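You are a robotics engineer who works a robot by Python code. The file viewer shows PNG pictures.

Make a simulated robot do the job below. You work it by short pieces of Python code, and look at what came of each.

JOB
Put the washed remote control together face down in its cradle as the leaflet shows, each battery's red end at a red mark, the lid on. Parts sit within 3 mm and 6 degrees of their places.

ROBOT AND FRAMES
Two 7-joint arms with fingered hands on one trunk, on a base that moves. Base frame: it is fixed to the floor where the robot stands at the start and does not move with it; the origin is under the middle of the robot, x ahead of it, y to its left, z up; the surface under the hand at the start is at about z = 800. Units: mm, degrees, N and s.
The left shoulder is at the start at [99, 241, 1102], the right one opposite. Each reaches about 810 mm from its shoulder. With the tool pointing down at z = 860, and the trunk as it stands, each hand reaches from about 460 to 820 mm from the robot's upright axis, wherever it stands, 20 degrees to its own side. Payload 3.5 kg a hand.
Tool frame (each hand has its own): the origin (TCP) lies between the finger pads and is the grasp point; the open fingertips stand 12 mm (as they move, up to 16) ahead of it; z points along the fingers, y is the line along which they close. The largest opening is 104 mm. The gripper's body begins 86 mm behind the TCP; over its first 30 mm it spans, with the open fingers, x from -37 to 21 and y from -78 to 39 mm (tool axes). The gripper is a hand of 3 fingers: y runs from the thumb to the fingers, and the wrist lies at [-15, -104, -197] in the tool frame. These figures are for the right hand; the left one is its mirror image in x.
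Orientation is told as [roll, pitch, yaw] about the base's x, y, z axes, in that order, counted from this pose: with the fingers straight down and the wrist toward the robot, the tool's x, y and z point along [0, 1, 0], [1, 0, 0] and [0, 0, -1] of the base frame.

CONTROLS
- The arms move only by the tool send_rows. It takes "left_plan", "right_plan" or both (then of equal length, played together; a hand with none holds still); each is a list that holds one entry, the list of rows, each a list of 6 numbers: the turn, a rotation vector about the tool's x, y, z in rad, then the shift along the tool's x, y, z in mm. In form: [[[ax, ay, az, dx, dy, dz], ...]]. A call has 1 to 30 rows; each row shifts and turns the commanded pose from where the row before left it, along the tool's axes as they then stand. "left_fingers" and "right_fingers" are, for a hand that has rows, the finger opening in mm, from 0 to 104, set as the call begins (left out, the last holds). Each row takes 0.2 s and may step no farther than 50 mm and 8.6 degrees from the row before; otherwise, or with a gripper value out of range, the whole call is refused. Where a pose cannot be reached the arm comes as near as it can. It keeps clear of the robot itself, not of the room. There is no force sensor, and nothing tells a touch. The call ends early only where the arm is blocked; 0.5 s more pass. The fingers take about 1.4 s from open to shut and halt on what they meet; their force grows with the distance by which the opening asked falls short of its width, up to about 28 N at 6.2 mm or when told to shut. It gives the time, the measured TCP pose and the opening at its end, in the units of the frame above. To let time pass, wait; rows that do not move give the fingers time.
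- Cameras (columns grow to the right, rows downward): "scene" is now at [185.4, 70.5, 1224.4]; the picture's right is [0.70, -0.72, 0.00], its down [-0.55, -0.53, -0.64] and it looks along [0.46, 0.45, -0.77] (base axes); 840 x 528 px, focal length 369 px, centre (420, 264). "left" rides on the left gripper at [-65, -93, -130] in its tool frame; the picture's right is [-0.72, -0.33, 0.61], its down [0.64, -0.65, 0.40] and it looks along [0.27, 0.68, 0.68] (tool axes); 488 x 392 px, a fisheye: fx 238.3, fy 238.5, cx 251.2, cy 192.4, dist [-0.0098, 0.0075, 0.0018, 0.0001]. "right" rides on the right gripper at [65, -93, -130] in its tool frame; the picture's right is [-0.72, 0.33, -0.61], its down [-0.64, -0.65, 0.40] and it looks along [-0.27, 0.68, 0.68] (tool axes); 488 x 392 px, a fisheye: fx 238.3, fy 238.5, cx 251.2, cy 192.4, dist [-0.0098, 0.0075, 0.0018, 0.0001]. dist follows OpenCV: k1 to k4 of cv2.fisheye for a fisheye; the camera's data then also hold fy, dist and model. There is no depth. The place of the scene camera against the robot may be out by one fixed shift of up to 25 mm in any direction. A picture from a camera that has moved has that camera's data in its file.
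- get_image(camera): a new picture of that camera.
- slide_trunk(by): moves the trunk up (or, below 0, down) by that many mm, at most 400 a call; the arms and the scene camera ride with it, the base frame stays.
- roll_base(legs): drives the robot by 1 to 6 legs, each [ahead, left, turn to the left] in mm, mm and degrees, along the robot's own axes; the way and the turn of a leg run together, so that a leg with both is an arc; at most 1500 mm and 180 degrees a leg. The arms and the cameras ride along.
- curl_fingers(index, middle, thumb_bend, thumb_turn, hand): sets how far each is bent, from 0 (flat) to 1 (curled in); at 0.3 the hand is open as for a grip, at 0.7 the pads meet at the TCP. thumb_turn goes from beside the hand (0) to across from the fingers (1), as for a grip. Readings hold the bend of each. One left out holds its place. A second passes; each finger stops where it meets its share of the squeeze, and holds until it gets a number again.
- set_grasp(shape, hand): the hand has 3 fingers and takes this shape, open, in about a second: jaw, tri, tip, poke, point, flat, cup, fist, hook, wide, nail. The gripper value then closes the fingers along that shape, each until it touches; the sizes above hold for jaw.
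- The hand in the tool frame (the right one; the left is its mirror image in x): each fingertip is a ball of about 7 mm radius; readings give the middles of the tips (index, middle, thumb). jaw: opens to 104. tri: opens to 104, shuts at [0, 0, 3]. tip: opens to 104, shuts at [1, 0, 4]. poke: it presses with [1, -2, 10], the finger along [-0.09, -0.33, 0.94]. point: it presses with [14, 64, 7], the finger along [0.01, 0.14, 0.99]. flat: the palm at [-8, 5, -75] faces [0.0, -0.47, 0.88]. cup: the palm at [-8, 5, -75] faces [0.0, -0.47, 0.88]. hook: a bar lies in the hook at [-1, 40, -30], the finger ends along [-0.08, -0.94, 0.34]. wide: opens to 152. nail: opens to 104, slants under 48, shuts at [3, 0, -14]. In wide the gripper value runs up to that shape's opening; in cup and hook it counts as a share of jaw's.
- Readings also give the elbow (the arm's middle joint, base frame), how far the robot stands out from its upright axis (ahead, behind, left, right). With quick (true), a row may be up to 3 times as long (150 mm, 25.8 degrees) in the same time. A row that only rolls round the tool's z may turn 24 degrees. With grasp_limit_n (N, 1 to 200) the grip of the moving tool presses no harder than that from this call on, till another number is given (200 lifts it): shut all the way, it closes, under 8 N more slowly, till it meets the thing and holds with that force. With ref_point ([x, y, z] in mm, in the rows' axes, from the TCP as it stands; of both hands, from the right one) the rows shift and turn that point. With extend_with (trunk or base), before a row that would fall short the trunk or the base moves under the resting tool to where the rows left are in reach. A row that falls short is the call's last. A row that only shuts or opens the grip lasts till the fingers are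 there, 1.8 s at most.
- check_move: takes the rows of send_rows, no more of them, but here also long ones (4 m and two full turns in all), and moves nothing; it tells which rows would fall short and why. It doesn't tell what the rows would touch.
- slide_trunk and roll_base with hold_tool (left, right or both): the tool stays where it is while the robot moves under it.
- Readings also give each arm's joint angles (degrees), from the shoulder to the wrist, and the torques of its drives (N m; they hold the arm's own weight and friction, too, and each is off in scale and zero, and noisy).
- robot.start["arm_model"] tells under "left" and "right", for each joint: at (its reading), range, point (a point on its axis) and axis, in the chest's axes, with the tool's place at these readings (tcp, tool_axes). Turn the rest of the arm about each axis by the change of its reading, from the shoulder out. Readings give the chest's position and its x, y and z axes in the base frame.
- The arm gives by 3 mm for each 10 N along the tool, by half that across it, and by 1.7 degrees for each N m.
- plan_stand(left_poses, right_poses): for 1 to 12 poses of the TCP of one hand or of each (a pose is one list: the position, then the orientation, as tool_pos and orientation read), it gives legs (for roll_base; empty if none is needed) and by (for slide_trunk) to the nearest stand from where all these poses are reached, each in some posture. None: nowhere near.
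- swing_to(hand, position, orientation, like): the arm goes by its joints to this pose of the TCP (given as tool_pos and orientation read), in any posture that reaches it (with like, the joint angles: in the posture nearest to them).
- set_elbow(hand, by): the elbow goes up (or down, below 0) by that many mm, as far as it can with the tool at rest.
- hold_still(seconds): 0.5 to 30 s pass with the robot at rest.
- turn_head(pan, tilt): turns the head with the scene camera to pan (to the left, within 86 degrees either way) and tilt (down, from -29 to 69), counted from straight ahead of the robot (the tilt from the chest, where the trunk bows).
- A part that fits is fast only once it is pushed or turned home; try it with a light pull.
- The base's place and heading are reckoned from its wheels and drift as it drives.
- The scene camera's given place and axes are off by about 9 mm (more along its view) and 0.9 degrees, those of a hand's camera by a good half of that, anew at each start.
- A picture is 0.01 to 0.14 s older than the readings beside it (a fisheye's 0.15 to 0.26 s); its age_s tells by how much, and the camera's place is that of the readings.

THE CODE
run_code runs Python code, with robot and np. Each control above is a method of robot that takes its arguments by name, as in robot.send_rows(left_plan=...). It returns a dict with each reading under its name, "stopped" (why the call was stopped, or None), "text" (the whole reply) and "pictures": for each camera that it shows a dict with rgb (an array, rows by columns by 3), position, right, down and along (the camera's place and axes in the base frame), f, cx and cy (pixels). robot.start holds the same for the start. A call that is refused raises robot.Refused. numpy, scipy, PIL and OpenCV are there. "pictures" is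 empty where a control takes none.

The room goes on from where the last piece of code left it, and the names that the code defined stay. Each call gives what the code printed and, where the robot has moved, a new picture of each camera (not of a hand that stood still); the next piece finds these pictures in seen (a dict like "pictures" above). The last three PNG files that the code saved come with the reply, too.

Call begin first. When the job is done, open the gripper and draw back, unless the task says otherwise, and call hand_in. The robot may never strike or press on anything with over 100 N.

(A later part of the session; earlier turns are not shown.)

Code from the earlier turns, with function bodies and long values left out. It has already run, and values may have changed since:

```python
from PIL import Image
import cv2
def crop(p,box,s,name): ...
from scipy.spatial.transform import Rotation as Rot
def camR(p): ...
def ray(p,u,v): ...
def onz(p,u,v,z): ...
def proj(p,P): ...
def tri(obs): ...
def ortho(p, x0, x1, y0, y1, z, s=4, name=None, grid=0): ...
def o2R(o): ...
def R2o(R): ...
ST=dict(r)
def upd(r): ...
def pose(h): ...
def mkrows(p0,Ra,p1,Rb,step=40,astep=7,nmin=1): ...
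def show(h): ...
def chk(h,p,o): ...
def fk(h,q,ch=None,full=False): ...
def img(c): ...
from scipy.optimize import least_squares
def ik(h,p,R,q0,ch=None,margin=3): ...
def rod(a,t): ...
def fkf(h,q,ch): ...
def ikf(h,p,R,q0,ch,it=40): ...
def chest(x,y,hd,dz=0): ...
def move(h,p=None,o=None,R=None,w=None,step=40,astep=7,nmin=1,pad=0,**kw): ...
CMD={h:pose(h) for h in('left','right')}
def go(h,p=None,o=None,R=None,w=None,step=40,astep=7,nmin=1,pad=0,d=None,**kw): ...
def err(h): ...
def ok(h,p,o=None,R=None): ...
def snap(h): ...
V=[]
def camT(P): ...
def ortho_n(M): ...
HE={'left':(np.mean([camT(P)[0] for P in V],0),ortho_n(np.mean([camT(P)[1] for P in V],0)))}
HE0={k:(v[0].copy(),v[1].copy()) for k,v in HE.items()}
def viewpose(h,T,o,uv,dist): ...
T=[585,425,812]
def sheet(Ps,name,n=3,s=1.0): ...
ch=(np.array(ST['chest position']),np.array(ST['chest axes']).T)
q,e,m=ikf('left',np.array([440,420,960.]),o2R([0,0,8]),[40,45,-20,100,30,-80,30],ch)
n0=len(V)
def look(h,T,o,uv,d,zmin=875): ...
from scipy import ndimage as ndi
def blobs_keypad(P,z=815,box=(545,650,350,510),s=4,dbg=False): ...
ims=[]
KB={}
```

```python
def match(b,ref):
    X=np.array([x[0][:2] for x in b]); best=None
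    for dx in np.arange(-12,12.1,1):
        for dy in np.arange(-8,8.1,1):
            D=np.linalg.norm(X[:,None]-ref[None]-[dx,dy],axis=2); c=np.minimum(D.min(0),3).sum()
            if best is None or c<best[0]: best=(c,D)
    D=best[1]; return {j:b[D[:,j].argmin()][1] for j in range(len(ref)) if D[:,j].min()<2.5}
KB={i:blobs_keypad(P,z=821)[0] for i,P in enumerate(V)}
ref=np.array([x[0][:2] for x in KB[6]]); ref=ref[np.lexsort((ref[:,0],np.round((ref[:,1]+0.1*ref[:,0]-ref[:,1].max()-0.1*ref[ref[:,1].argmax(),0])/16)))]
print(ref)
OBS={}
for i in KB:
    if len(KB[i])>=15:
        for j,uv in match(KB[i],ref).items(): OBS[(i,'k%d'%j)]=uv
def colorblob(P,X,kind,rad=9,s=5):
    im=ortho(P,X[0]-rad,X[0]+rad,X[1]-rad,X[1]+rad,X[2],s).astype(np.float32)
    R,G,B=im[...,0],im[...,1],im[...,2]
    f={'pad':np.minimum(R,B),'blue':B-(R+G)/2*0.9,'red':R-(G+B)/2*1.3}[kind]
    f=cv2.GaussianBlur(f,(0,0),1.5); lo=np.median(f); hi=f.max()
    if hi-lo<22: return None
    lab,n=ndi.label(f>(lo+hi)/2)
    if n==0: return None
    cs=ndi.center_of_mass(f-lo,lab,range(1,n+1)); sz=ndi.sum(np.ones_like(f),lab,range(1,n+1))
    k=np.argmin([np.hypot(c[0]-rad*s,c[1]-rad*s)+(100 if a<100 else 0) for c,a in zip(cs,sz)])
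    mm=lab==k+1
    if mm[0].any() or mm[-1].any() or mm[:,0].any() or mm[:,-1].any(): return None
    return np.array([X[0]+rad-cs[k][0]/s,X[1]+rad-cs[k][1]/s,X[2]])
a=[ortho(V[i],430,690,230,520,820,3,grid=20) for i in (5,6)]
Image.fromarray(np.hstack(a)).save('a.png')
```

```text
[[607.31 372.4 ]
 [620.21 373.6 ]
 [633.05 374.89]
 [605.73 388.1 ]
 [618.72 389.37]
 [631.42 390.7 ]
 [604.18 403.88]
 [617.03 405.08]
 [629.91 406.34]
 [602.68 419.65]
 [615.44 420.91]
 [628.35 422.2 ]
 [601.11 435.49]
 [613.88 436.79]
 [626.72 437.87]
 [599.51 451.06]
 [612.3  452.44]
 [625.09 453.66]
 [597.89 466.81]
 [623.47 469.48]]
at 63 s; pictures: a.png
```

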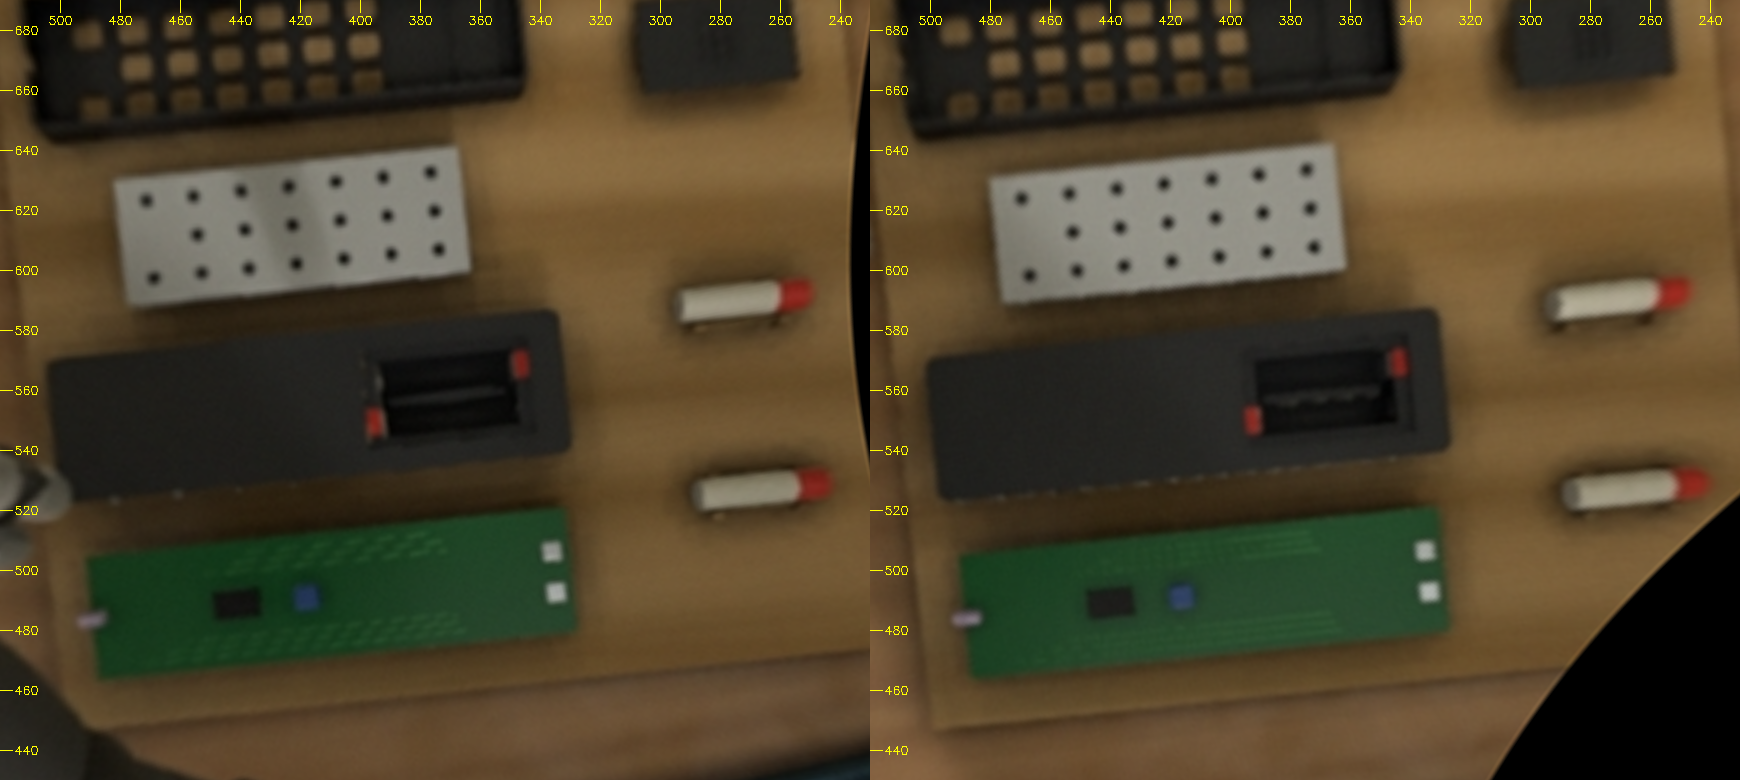

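```python
FE={'k%d'%j:np.r_[ref[j],821.] for j in range(20)}
FK={'pad1':('pad',[506.5,335.5,820]),'pad2':('pad',[492.7,334,820]),'blue':('blue',[491,417,821]),'r1':('red',[569,345,820]),'r2':('red',[550,393,820]),'b1':('red',[592,254,820]),'b2':('red',[528.5,247,820])}
for n,(k,X) in FK.items():
    FE[n]=np.array(X,float)
    for i,P in enumerate(V):
        uv=proj(P,X)
        if not(5<uv[0]<483 and 5<uv[1]<387): continue
        Y=colorblob(P,np.array(X,float),k,rad=11 if k=='red' else 8)
        if Y is not None: OBS[(i,n)]=proj(P,Y)
def toolprior(P,i=None):
    pm,Rm=P['meas']; c,Rc=HE0[P['h']]
    R2=ortho_n(camR(P)@Rc.T); p2=np.array(P['position'])-R2@c
    pc,Rcm=P['cmd']
    if P.get('cmdbad'): pc=pc+P['cmdbad'][0]; Rcm=Rot.from_rotvec(np.radians(P['cmdbad'][1])).as_matrix()@Rcm
    return (pm+p2+pc)/3,ortho_n(Rm+R2+Rcm)
dd=np.mean([P['meas'][0]-P['cmd'][0] for P in V[:10]],0); print(dd, np.mean([P['meas'][0]-P['cmd'][0] for P in V[10:]],0))
for P in V[:10]: P['cmdbad']=(dd,np.array([0,-0.05,-0.2]))
HE0['left']=(np.array([-65,-93,-130.]),ortho_n(np.mean([camT(P)[1] for P in V],0)))
print(np.mean([camT(P)[0] for P in V],0),np.std([camT(P)[0] for P in V],0))
def mkcam(P,p,R,he):
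    Q=dict(P); Rc=R@he[1]; Q.update(position=p+R@he[0],right=Rc[:,0],down=Rc[:,1],along=Rc[:,2]); return Q
def BA(views,obs,fe,h='left',sp=0.5,sr=0.12,fixfe=False):
    names=sorted({n for i,n in obs}); vi=sorted({i for i,n in obs}); pri={i:toolprior(views[i]) for i in vi}
    by={i:([names.index(n) for (j,n) in obs if j==i],np.array([obs[(j,n)] for (j,n) in obs if j==i]),np.array([0.2 if n[0]=='k' or n[:3]=='pad' else 0.6 for (j,n) in obs if j==i])) for i in vi}
    F0=np.array([fe[n] for n in names])
    def un(x):
        he=(HE0[h][0]+x[:3],HE0[h][1]@Rot.from_rotvec(np.radians(x[3:6])).as_matrix())
        F=F0+x[6:6+3*len(names)].reshape(-1,3); D=x[6+3*len(names):].reshape(-1,6); return he,F,D
    def f(x,raw=False):
        he,F,D=un(x); res=[x[:3]/4,x[3:6]/0.5,(D[:,:3]/sp).ravel(),(D[:,3:]/sr).ravel(),(F-F0).ravel()/(0.05 if fixfe else 50)];rr={}
        for k,i in enumerate(vi):
            Q=mkcam(views[i],pri[i][0]+D[k,:3],Rot.from_rotvec(np.radians(D[k,3:])).as_matrix()@pri[i][1],he)
            e=proj(Q,F[by[i][0]])-by[i][1]; rr[i]=(Q,e); res.append((e/by[i][2][:,None]).ravel())
        return rr if raw else np.concatenate(res)
    s=least_squares(f,np.zeros(6+3*len(names)+6*len(vi)),loss='soft_l1',f_scale=2,max_nfev=30)
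    he,F,D=un(s.x); C=np.linalg.inv(s.jac.T@s.jac); print('he',s.x[:6],'+-',np.sqrt(np.diag(C))[:6])
    rr=f(s.x,True)
    for k,i in enumerate(vi): print(i,len(by[i][0]),'med px',np.round(np.median(np.linalg.norm(rr[i][1],axis=1)),2),D[k])
    return he,dict(zip(names,F)),{i:rr[i][0] for i in vi}
he,F,VC=BA(V,OBS,FE)
for n in F: print(n,F[n])
```

```text
[0.57 0.44 1.17] [-0.04  0.19 -0.53]
[ -64.84  -92.75 -129.18] [0.64 0.83 0.78]
he [ 0.45  0.27 -1.48 -0.56  0.28 -0.06] +- [0.46 0.42 0.72 0.09 0.09 0.08]
0 27 med px 0.07 [ 0.22 -0.07 -0.33 -0.03  0.03 -0.02]
1 26 med px 0.07 [ 0.09 -0.05 -0.    0.02  0.    0.02]
2 27 med px 0.09 [ 0.3  -0.49 -0.23  0.    0.05  0.02]
3 27 med px 0.08 [ 0.12 -0.3  -0.28 -0.01 -0.   -0.03]
4 25 med px 0.05 [-0.27 -0.06 -0.09 -0.01  0.02  0.01]
5 27 med px 0.07 [ 0.3  -0.01 -0.13  0.01 -0.02  0.02]
6 27 med px 0.06 [-0.26  0.19 -0.16  0.05  0.03  0.04]
7 27 med px 0.07 [0.22 0.27 0.53 0.   0.01 0.02]
8 27 med px 0.06 [ 0.02 -0.29  0.21 -0.08  0.01 -0.01]
9 26 med px 0.07 [-0.31  0.28 -0.04 -0.02  0.03  0.06]
10 27 med px 0.1 [ 0.01  0.64 -0.17  0.06  0.06  0.09]
11 25 med px 0.08 [ 0.04  0.06 -0.18 -0.07  0.02 -0.03]
12 27 med px 0.06 [ 0.26  0.37  0.17  0.01 -0.09 -0.03]
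13 27 med px 0.09 [-0.16 -0.07  0.69  0.07 -0.04 -0.05]
14 6 med px 0.15 [-0.07  0.39  0.24  0.02  0.01 -0.01]
15 25 med px 0.09 [-0.41 -0.05 -0.08  0.06 -0.04 -0.08]
16 27 med px 0.09 [-0.03 -0.4   0.34 -0.01 -0.14 -0.  ]
17 2 med px 0.28 [ 0.16  0.14  0.12 -0.   -0.03  0.04]
18 27 med px 0.05 [-0.27 -0.54 -0.47  0.08  0.05 -0.06]
b1 [592.05 252.12 818.62]
b2 [528.03 245.23 818.48]
blue [489.34 416.64 819.92]
k0 [606.74 372.91 819.2 ]
k1 [619.65 374.27 819.27]
k10 [614.49 421.95 819.34]
k11 [627.46 423.31 819.32]
k12 [599.92 436.47 819.38]
k13 [612.87 437.82 819.37]
k14 [625.76 439.2  819.33]
k15 [598.26 452.33 819.3 ]
k16 [611.14 453.75 819.35]
k17 [624.03 455.02 819.33]
k18 [596.5  468.21 819.39]
k19 [622.32 470.98 819.41]
k2 [632.6  375.69 819.22]
k3 [605.04 388.78 819.27]
k4 [618.   390.2  819.22]
k5 [630.87 391.54 819.25]
k6 [603.36 404.67 819.25]
k7 [616.2  406.04 819.37]
k8 [629.2  407.47 819.27]
k9 [601.66 420.56 819.29]
pad1 [505.05 333.91 817.63]
pad2 [491.21 332.37 817.53]
r1 [567.53 345.4  823.29]
r2 [548.06 393.91 823.39]
at 63 s; pictures: none, as the robot has not moved
```

```python
HE['left']=he; FE=F
def frame(c,yaw):
    a=np.radians(yaw); return np.array(c,float),np.array([[np.cos(a),-np.sin(a),0],[np.sin(a),np.cos(a),0],[0,0,1]])
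def ortho2(P,fr,z,hx,hy,s=6,grid=10,gam=1.0,cx=0,cy=0):
    # local x up, local y left
    c,R=fr; xs=cx+hx-np.arange(int(2*hx*s))/s; ys=cy+hy-np.arange(int(2*hy*s))/s
    X,Y=np.meshgrid(xs,ys,indexing='ij'); W=np.stack([X,Y,0*X],-1)@R.T+[c[0],c[1],z]
    uv=proj(P,W).astype(np.float32); im=cv2.remap(np.ascontiguousarray(P['rgb']),uv[...,0],uv[...,1],cv2.INTER_CUBIC)
    if gam!=1: im=(255*(im/255.)**gam).astype(np.uint8)
    if grid:
        for x in np.arange(np.ceil((cx-hx)/grid)*grid,cx+hx,grid):
            r=int(round((cx+hx-x)*s)); cv2.line(im,(0,r),(8,r),(255,255,0),1); cv2.putText(im,str(int(x)),(10,r+4),0,0.35,(255,255,0),1)
        for y in np.arange(np.ceil((cy-hy)/grid)*grid,cy+hy,grid):
            k=int(round((cy+hy-y)*s)); cv2.line(im,(k,0),(k,8),(255,255,0),1); cv2.putText(im,str(int(y)),(k-10,20),0,0.35,(255,255,0),1)
    return im
def zscan(cams,fr,hx,hy,zs,cx=0,cy=0):
    out=[]
    for z in zs:
        A=[]
        for P in cams:
            g=ortho2(P,fr,z,hx,hy,2,0,cx=cx,cy=cy).astype(np.float32).mean(2); g=cv2.GaussianBlur(g,(0,0),1.5)-cv2.GaussianBlur(g,(0,0),12); A.append((g-g.mean()).ravel()/g.std())
        A=np.array(A); C=A@A.T/A.shape[1]; out.append((C.sum()-len(A))/len(A)/(len(A)-1))
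    out=np.array(out); return zs[out.argmax()],out.max()
zs=np.arange(795,812,0.25)
print('table',zscan([VC[i] for i in(14,15,16,13)],frame([440,215,0],0),25,25,zs))
print('board',zscan([VC[i] for i in(14,13,5,6,2,1)],frame([628,280,0],0),15,25,zs))
fb=frame([614.5,422,0],6.1)
ims=[ortho2(VC[i],fb,816,40,100,4,gam=0.6,cx=62) for i in (1,5,6,18,12,7,4,9)]
sheet(ims,'a.png',n=2)
ims=[ortho2(VC[i],fb,826,40,100,4,gam=0.6,cx=-60) for i in (1,5,6,18,12,7,4,9)]
sheet(ims,'b.png',n=2)
```

```text
table (np.float64(795.0), np.float32(0.49434242))
board (np.float64(807.0), np.float32(0.9229145))
at 63 s; pictures: a.png, b.png
```

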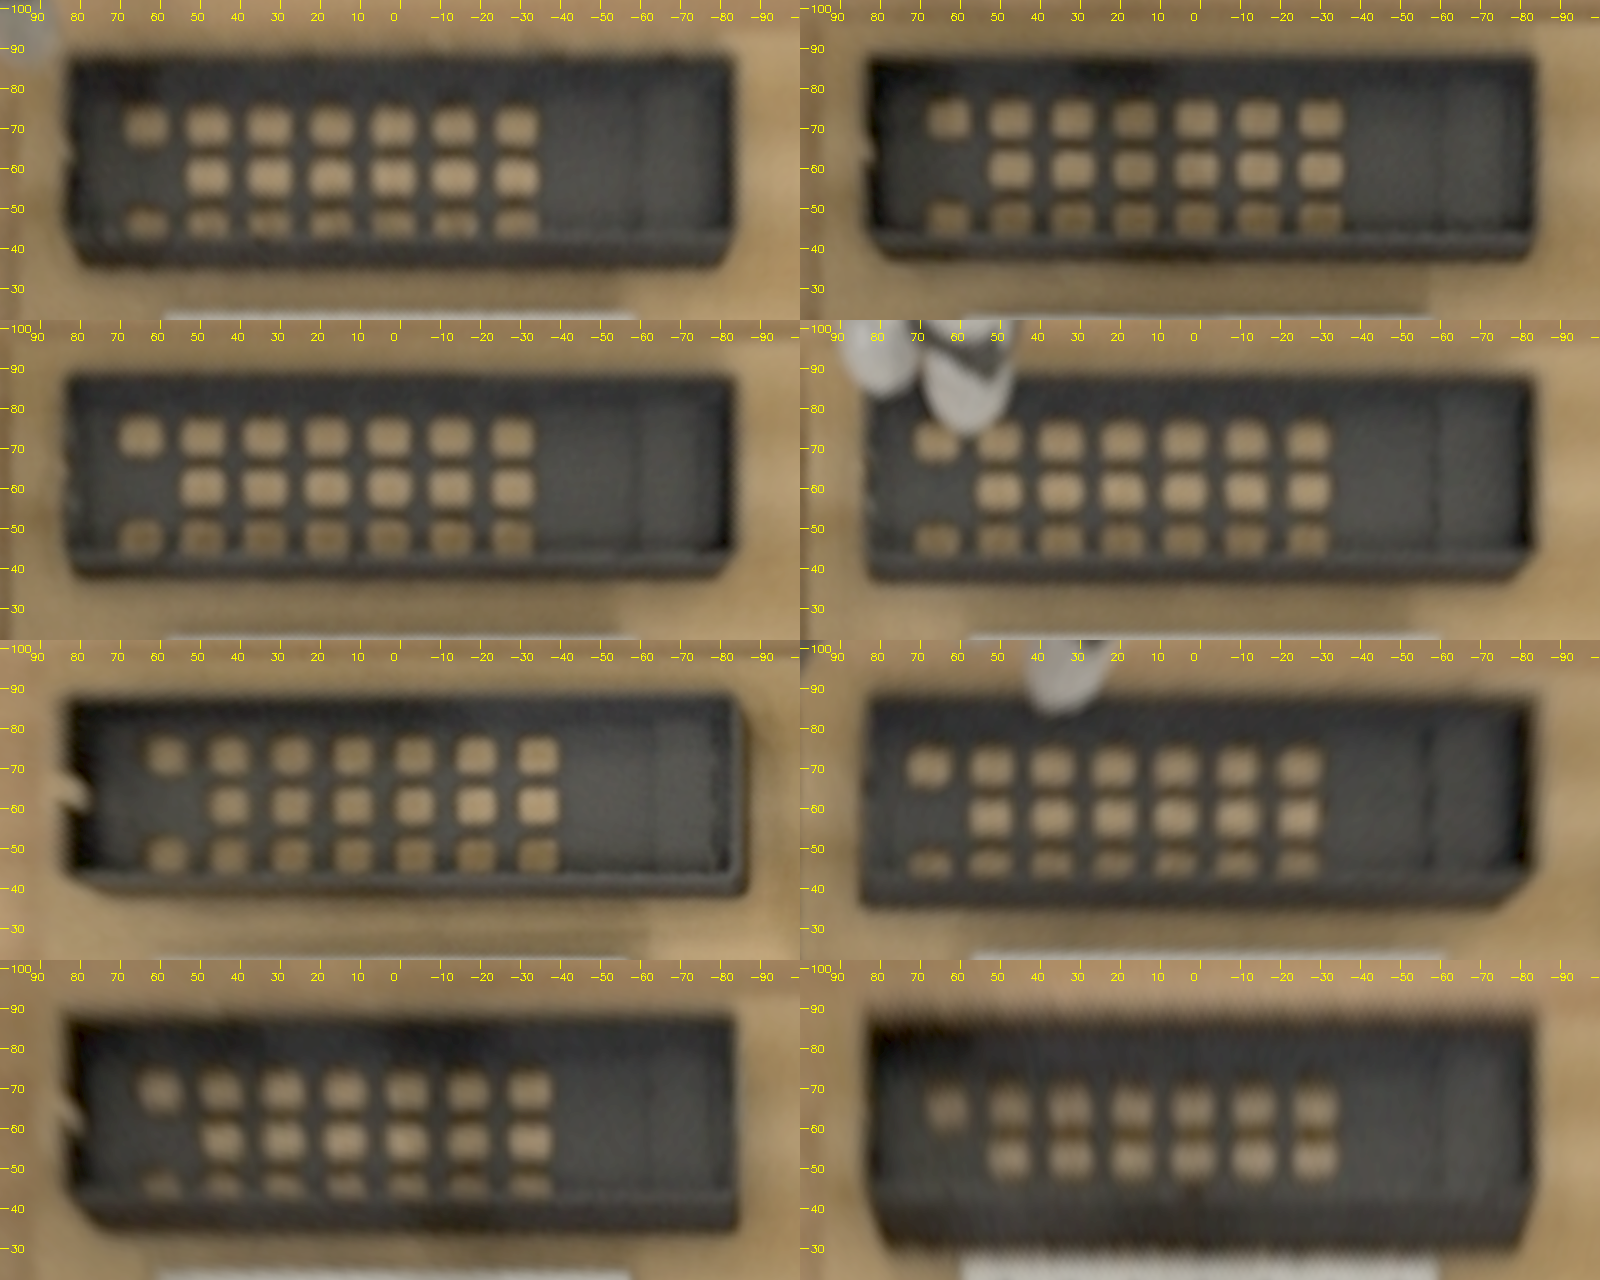

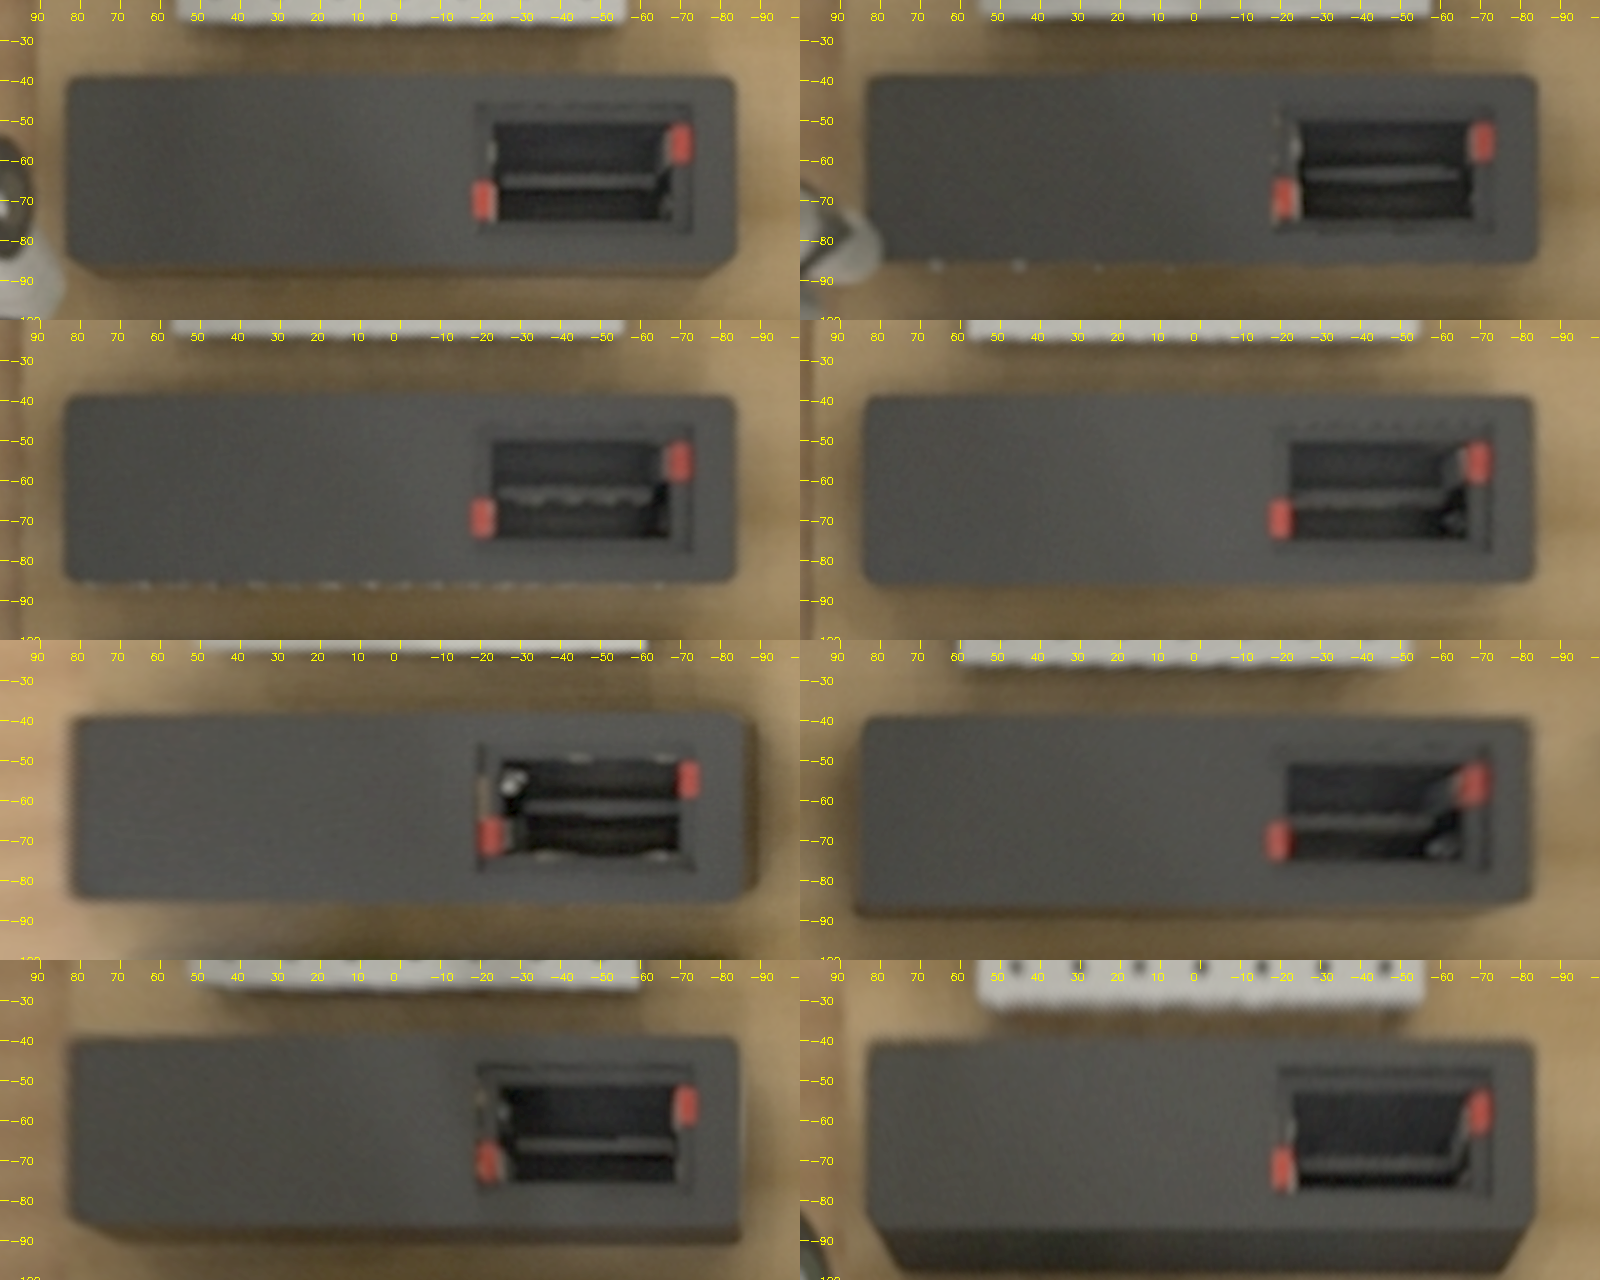

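```python
handmask={}
def mkmask():
    m=np.zeros((392,488),np.uint8)
    poly=np.array([(0,150),(45,178),(110,140),(180,130),(225,155),(255,180),(235,208),(205,205),(255,262),(295,280),(312,320),(295,332),(250,320),(150,260),(135,320),(80,392),(0,392)])
    cv2.fillPoly(m,[poly],1); yy,xx=np.mgrid[:392,:488]; m[np.hypot(xx-251,yy-192)>252]=1; m[:4]=1;m[-4:]=1;m[:,:4]=1;m[:,-4:]=1
    return m
handmask['left']=mkmask(); handmask['right']=handmask['left'][:,::-1].copy()
def samp(im,uv): 
    return np.stack([ndi.map_coordinates(im[...,k],[uv[...,1],uv[...,0]],order=1,mode='nearest') for k in range(3)],-1)
def lin(P):
    if 'lin' not in P: P['lin']=cv2.GaussianBlur(P['rgb'].astype(np.float32),(0,0),0.6)
    return P['lin']
def boxedges(par,cam,trim=4,which='sil'):
    cx,cy,yaw,Wd,L,zt,zb=par[:7]; c,R=frame([cx,cy,0],yaw); o=R.T@(np.array(cam['position'])-c); out=[]
    for ax,hf,other in((0,Wd/2,L/2),(1,L/2,Wd/2)):
        for sg in(1,-1):
            facing=o[ax]*sg>hf
            out.append((ax,sg,'b' if facing else 't'))
            if which=='top': out[-1]=(ax,sg,'t')
    return out
def edgepts(par,e,n,trim):
    cx,cy,yaw,Wd,L,zt,zb=par[:7]; c,R=frame([cx,cy,0],yaw); ax,sg,lv=e; hf=(Wd/2,L/2)
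    t=np.linspace(-1,1,n)*(hf[1-ax]-trim); X=np.zeros((n,3)); X[:,ax]=sg*hf[ax]; X[:,1-ax]=t; X[:,2]=zt if lv=='t' else zb
    return X@R.T+c,R[:,1-ax]
def findedge(P,X,tdir,rng,mask=None):
    uv=proj(P,X); tv=proj(P,X+tdir)-uv; tv/=np.linalg.norm(tv,axis=1)[:,None]; nv=np.stack([-tv[:,1],tv[:,0]],1)
    ts=np.arange(-rng-1,rng+1.01,0.25); pr=np.mean([samp(lin(P),uv[:,None]+ts[None,:,None]*nv[:,None]+k*tv[:,None]) for k in(-1,0,1)],0)
    g=np.linalg.norm(pr[:,6:]-pr[:,:-6],axis=2); tt=ts[3:-3]; k=g.argmax(1); off=np.zeros(len(X)); good=(k>0)&(k<len(tt)-1)&(g.max(1)>7)
    for i in range(len(X)):
        w=np.clip(g[i]-0.7*g[i,k[i]],0,None)*(np.abs(tt-tt[k[i]])<1.6); off[i]=(w*tt).sum()/max(w.sum(),1e-9)
    H,Wd=P['rgb'].shape[:2]; good&=(uv[:,0]>3)&(uv[:,0]<Wd-4)&(uv[:,1]>3)&(uv[:,1]<H-4)
    if mask is not None: good&=mask[np.clip(uv[:,1].astype(int),0,H-1),np.clip(uv[:,0].astype(int),0,Wd-1)]==0
    return uv+off[:,None]*nv,nv,good
def fitbox(cams,par,free=(0,1,2,3,4,5,6),rngs=(4,2.5,1.5,1.5),trim=5,which='sil',usemask=True,skip=(),verbose=True):
    par=np.array(par,float); free=list(free)
    for rng in rngs:
        M=[]
        for P in cams:
            for e in boxedges(par,P,which=which):
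                if e in skip: continue
                n=max(5,int(par[4-e[0]]/5)) if e[0]==1 else max(5,int(par[4]/5)); n=max(5,int((par[4] if e[0]==0 else par[3])/4))
                X,td=edgepts(par,e,n,trim); uv,nv,g=findedge(P,X,td,rng,handmask.get(P.get('h')) if usemask else None)
                if g.any(): M.append((P,e,n,uv,nv,g))
        p0=par.copy()
        def f(x):
            q=p0.copy();q[free]=x
            return np.concatenate([(((proj(P,edgepts(q,e,n,trim)[0])-uv)*nv).sum(1))[g] for P,e,n,uv,nv,g in M]+[(x-p0[free])*0.05])
        s=least_squares(f,par[free],loss='cauchy',f_scale=0.3); par[free]=s.x
    if verbose: print(par,'n',len(s.fun),'med',np.round(np.median(np.abs(s.fun)),2))
    return par
def loc(fr,x,y): return (fr[0]+fr[1]@[x,y,0])[:2]
cams=[VC[i] for i in VC]
BX={}
for n,p in dict(front=[*loc(fb,65,0),6.1,47,167,816,807],back=[*loc(fb,-62,0),6.1,47,167,825,807],key=[*loc(fb,0,0),6.1,42,114,819.3,818],pcb=[492,410,6.1,42,160,817.5,816],lid=[677,281,6.1,32,53,818,816]).items():
    print(n); BX[n]=fitbox(cams,p)
a=[ortho(VC[i],310,440,160,400,815,3.5,grid=10,) for i in (15,16,17,13)]
sheet(a,'a.png',n=2)
```

```text
front
[679.09 428.88   6.08  47.67 168.42 816.35 806.97] n 1604 med 0.11
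back
[553.11 415.38   6.09  47.74 169.63 824.77 809.82] n 1508 med 0.12
key
[614.33 421.94   6.06  41.96 115.56 819.69 818.1 ] n 1291 med 0.1
pcb
[490.27 409.98   6.11  42.54 160.78 817.44 816.77] n 1502 med 0.13
lid
[680.23 278.28   6.26  31.69  53.37 816.37 814.95] n 610 med 0.14
at 63 s; pictures: a.png
```

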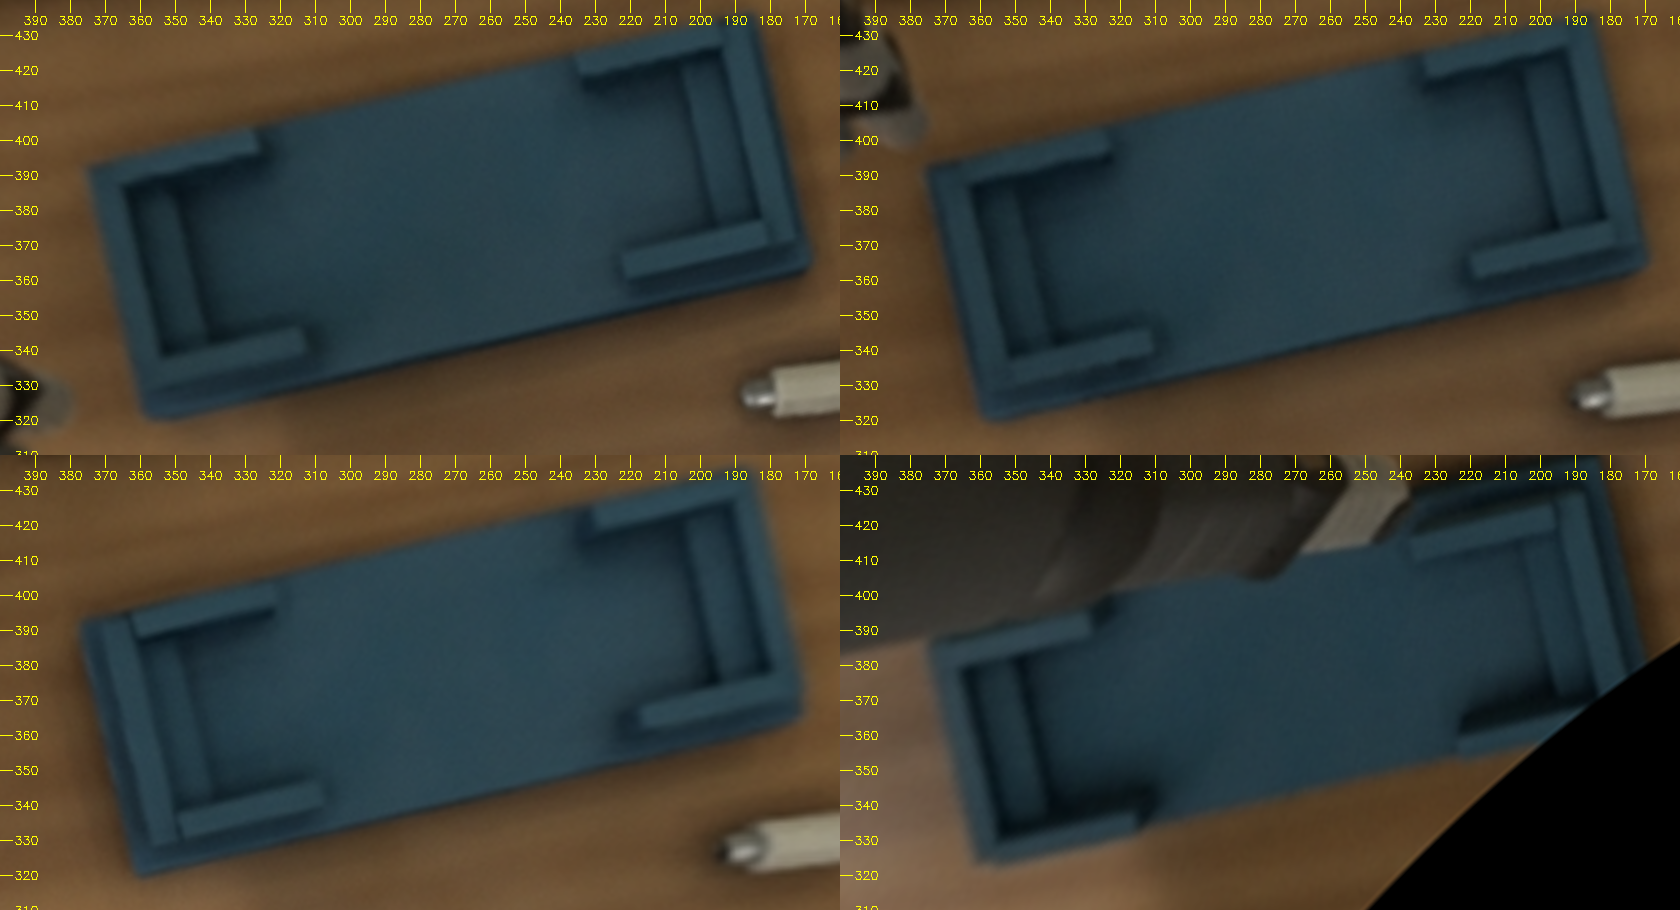

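```python
cc=[VC[i] for i in(15,16,17,13,10,14,5,0)]
BX['cr']=fitbox(cc,[378.5,272,12.5,72,196,812,803])
fc=frame([*BX['cr'][:2],0],BX['cr'][2])
BX['board']=fitbox(cams,[586,372,6.1,275,298,806,803],rngs=(6,6,3,2))
a=[ortho2(VC[i],fc,z,45,105,4,gam=0.6) for z in (816,820) for i in (15,16,17,13)]
sheet([a[i] for i in(0,4,1,5,2,6,3,7)],'a.png',n=2)
```

```text
[379.48 272.37  13.05  75.63 199.87 811.93 812.22] n 727 med 0.25
[590.06 369.18   6.2  269.89 299.35 805.87 806.22] n 3265 med 0.16
at 63 s; pictures: a.png
```

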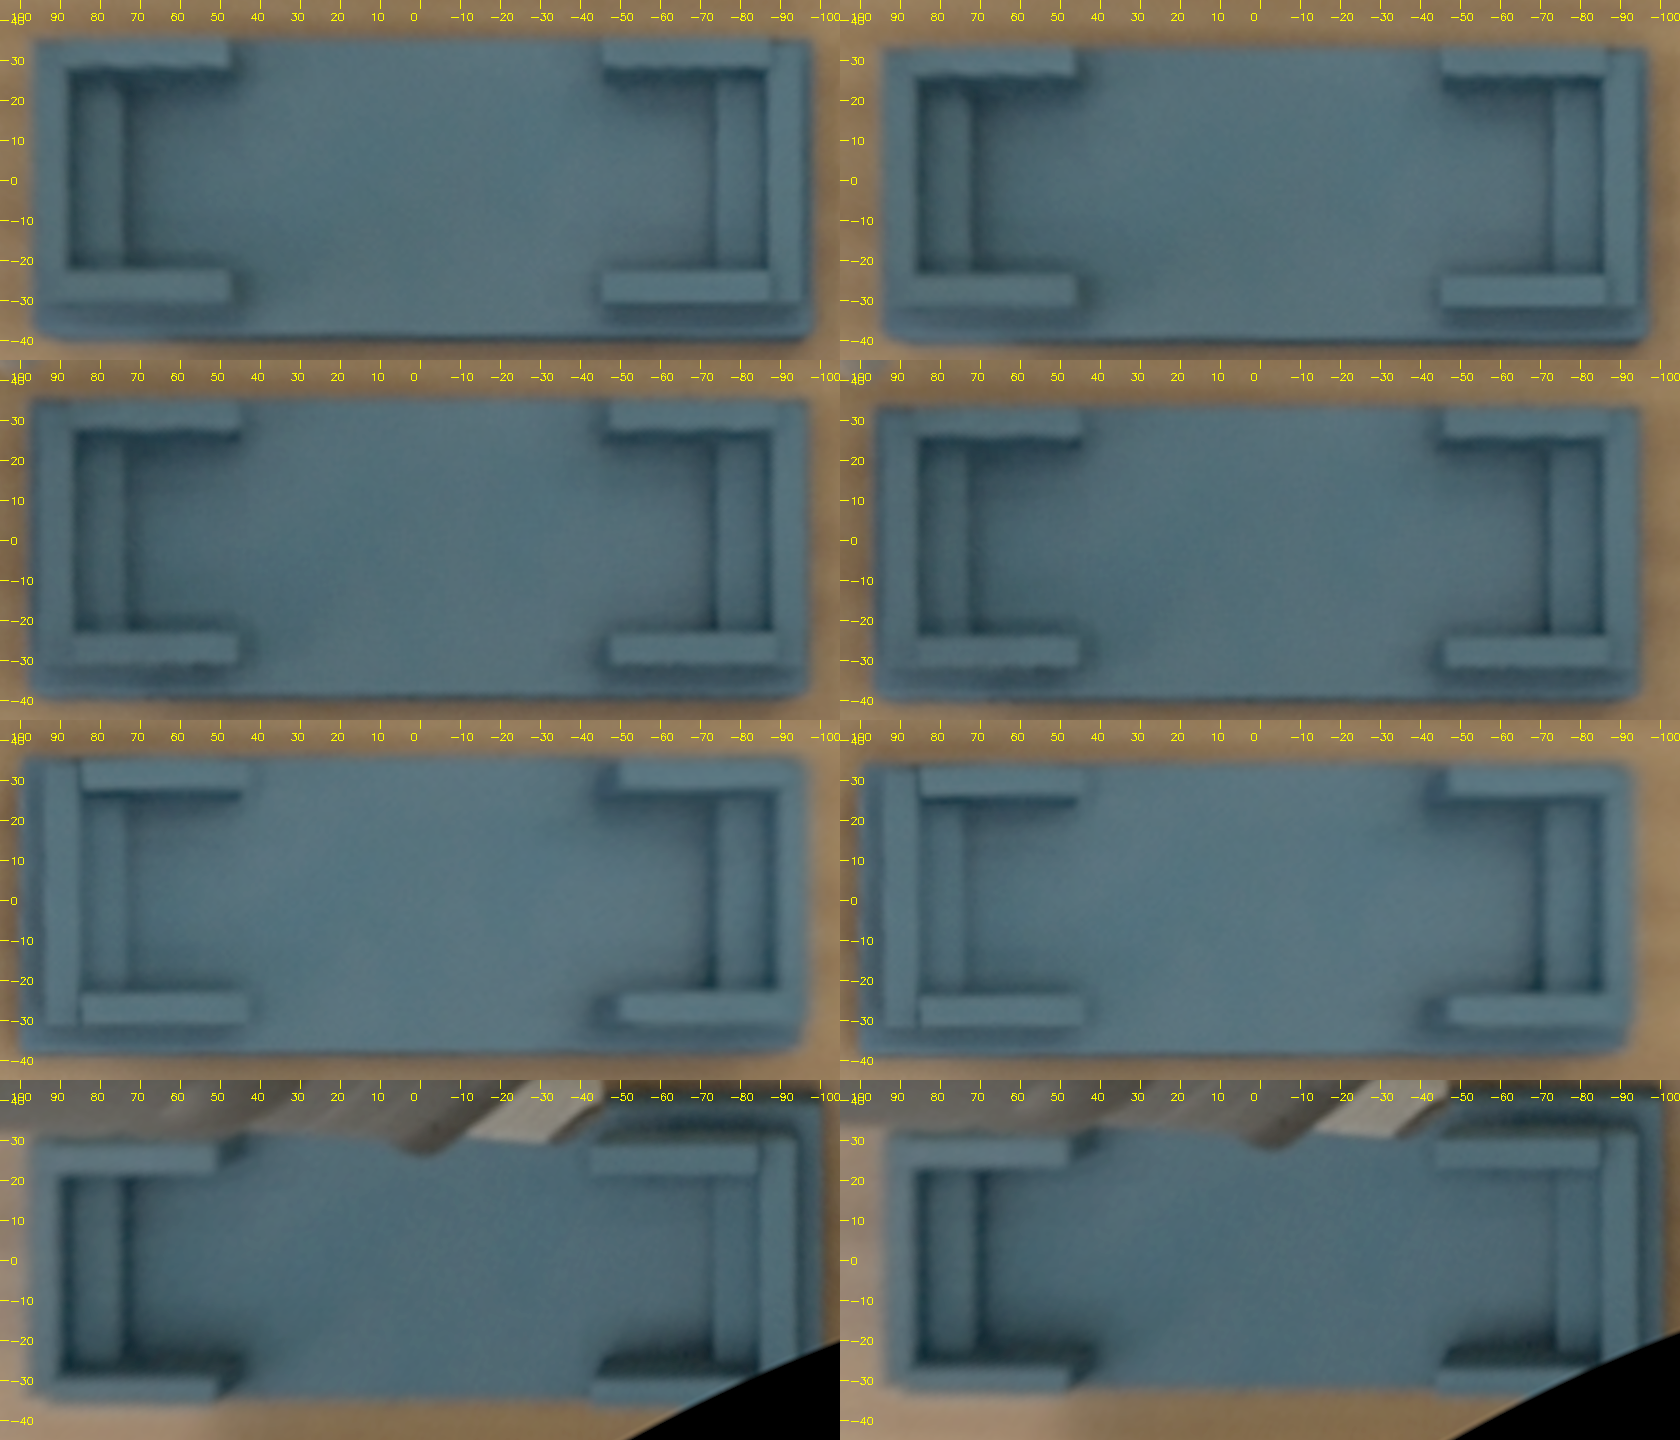

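```python
go('left',[480,600,960],[0,0,8]); show('left')
go('right',[440,-130,980],[0,0,20]); show('right')
def chn(): return (np.array(ST['chest position']),np.array(ST['chest axes']).T)
q,e,m=ikf('right',np.array([420,60,960.]),o2R([0,0,30]),[60,40,-30,100,-40,80,-30],chn()); print(q,e,m)
r=upd(robot.swing_to(hand='right',position=[420,60,960],orientation=[0,0,30],like=[float(x) for x in q]))
CMD['right']=(np.array([420,60,960.]),o2R([0,0,30])); show('right'); print(err('right'),ST['right_elbow'])
HE['right']=(HE0['left'][0]*[-1,1,1],np.diag([-1,1,1])@HE0['left'][1]@np.diag([-1,1,1])); HE0['right']=(HE['right'][0].copy(),HE['right'][1].copy())
T=[600,410,819]
planR=[([0,0,30],(160,150),270),([0,0,70],(160,140),280),([0,15,10],(150,120),290),([0,-20,50],(160,170),280),([-20,0,50],(160,130),280),([15,10,60],(160,130),290),([0,0,0],(130,130),280)]
for o,uv,d in planR:
    p=viewpose('right',T,o,uv,d); print(o,p,ok('right',p,o))
```

```text
left t 64.0 pos [480.1, 598.6, 960.5] ori [0.0, -0.3, 8.2] w 103.6 q [113.5, 69.6, -94.0, 91.2, 79.2, -61.5, 24.5]
right t 65.1 pos [442.3, -129.4, 979.2] ori [-0.2, -0.4, 19.9] w 103.6 q [110.7, 80.0, -82.0, 132.9, -103.4, 73.1, -136.1]
[ 113.2    44.11  -89.37  131.14 -113.36   76.34 -110.68] 1.8057619553994023e-11 12.860169871166391
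right t 66.8 pos [420.0, 60.5, 959.7] ori [-0.2, 0.1, 29.6] w 103.6 q [113.1, 44.0, -87.7, 131.2, -112.7, 77.8, -110.9]
(array([ 0. ,  0.5, -0.3]), array([-0.22, -0.01, -0.4 ])) [338.7, -284.0, 1139.5]
[0, 0, 30] [587.15 286.08 898.83] True
[674.11 292.45 900.34] [0, 0, 70] right hand would fall short: row 4, 5, 6 (row 4: joint 7 at its end (1 is at the shoulder); short by 8.0 mm and 1.0 degrees; no clear posture reaches the last pose from here; it does with the base 100.0 mm ahead and 0.0 to the left and the trunk moved by -150.0; with extend_with the robot looks for a place from which the rows are in reach)
right fingertips at the last pose, as now bent (base frame): [[688.0, 349.0, 898.0], [704.0, 344.0, 897.0], [654.0, 237.0, 899.0]]
[0, 0, 70] [674.11 292.45 900.34] False
[0, 15, 10] [553.02 263.43 919.7 ] True
[0, -20, 50] [604.82 280.24 889.44] True
[-20, 0, 50] [606.73 286.05 929.43] True
[674.59 266.13 883.53] [15, 10, 60] right hand would fall short: row 4, 5, 6 (row 4: joint 7 at its end (1 is at the shoulder); short by 8.0 mm and 1.0 degrees; no clear posture reaches the last pose from here; it does with the base 200.0 mm ahead and 0.0 to the left; with extend_with the robot looks for a place from which the rows are in reach)
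right fingertips at the last pose, as now bent (base frame): [[697.0, 319.0, 872.0], [712.0, 311.0, 867.0], [645.0, 216.0, 892.0]]
[15, 10, 60] [674.59 266.13 883.53] False
[0, 0, 0] [530.84 266.63 903.39] True
at 67 s; pictures: scene, right, left
```

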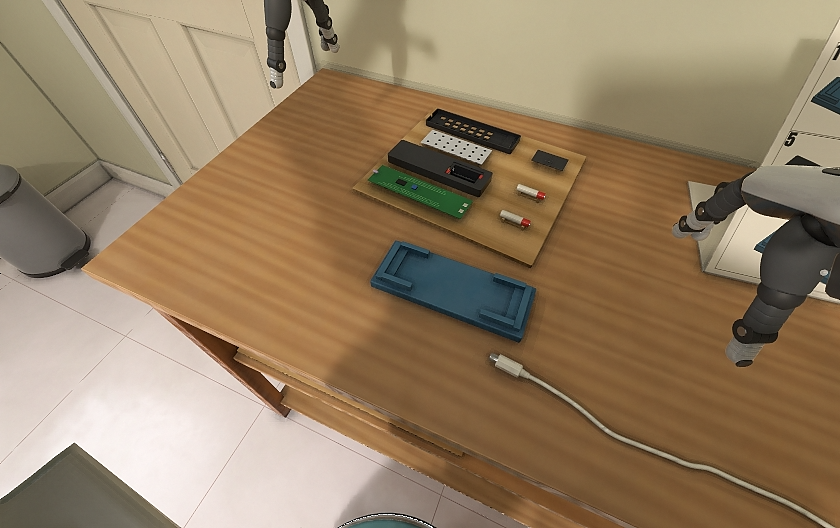

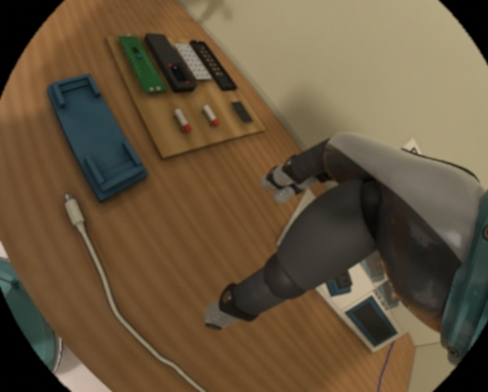

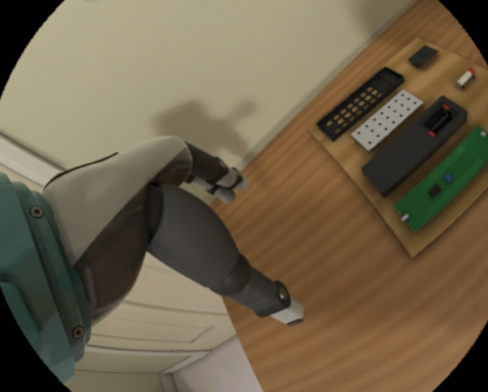

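```python
n1=len(V)
V.append(snap('right'))
go('right',[480,200,930],[0,0,20])
for o,uv,d in [planR[i] for i in(6,2,0,3,4)]:
    look('right',T,o,uv,d,890)
C=[380,272,818]
look('right',C,[0,10,0],(150,160),250,885)
look('right',C,[0,10,45],(150,170),250,885)
look('right',C,[0,0,80],(150,190),250,885)
sheet(V[n1:],'a.png')
```

```text
20 [530.84 266.63 903.39] [0, 0, 0] (array([ 0.6, -0.6,  0.8]), array([-0.1, -0. ,  0.1])) [106.0, -7.4, -93.9, 67.0, -122.5, 83.2, -94.3]
21 [553.02 263.43 919.7 ] [0, 15, 10] (array([-0.4, -0. , -0. ]), array([ 0.08,  0.12, -0.03])) [106.3, -14.2, -86.3, 38.5, -107.4, 80.5, -128.2]
22 [587.15 286.08 898.83] [0, 0, 30] (array([ 0.1,  0.5, -0.5]), array([ 0.04,  0.14, -0.  ])) [102.3, -7.6, -89.1, 49.3, -114.4, 60.8, -138.8]
23 [604.82 280.24 890.  ] [0, -20, 50] (array([-0.7,  0.4, -0.3]), array([ 0.11, -0.34, -0.07])) [95.7, 8.7, -90.1, 68.2, -124.4, 33.5, -146.1]
24 [606.73 286.05 929.43] [-20, 0, 50] (array([-0.5,  1.3,  0.4]), array([ 0.22, -0.05,  0.2 ])) [107.6, -12.1, -94.7, 43.8, -111.5, 58.1, -164.5]
25 [344.26 172.6  898.2 ] [0, 10, 0] (array([-1.2,  0.3, -0.1]), array([ 0.1 , -0.2 ,  0.08])) [107.4, 8.4, -91.6, 118.3, -110.7, 99.6, -63.5]
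26 [424.98 185.86 902.09] [0, 10, 45] (array([ 0.1, -0.7,  0.2]), array([-0.07,  0.07,  0.2 ])) [106.0, 18.1, -90.9, 104.3, -108.3, 72.2, -127.4]
[452.96 227.99 904.78] [0, 0, 80] right hand would fall short: row 4 (row 4: joint 7 at its end (1 is at the shoulder); short by 5.0 mm and 3.0 degrees; another posture of the arm reaches the last pose; with extend_with the robot looks for a place from which the rows are in reach)
right fingertips at the last pose, as now bent (base frame): [[457.0, 286.0, 901.0], [474.0, 284.0, 900.0], [443.0, 170.0, 902.0]]
at 83 s; pictures: scene, right, a.png
```

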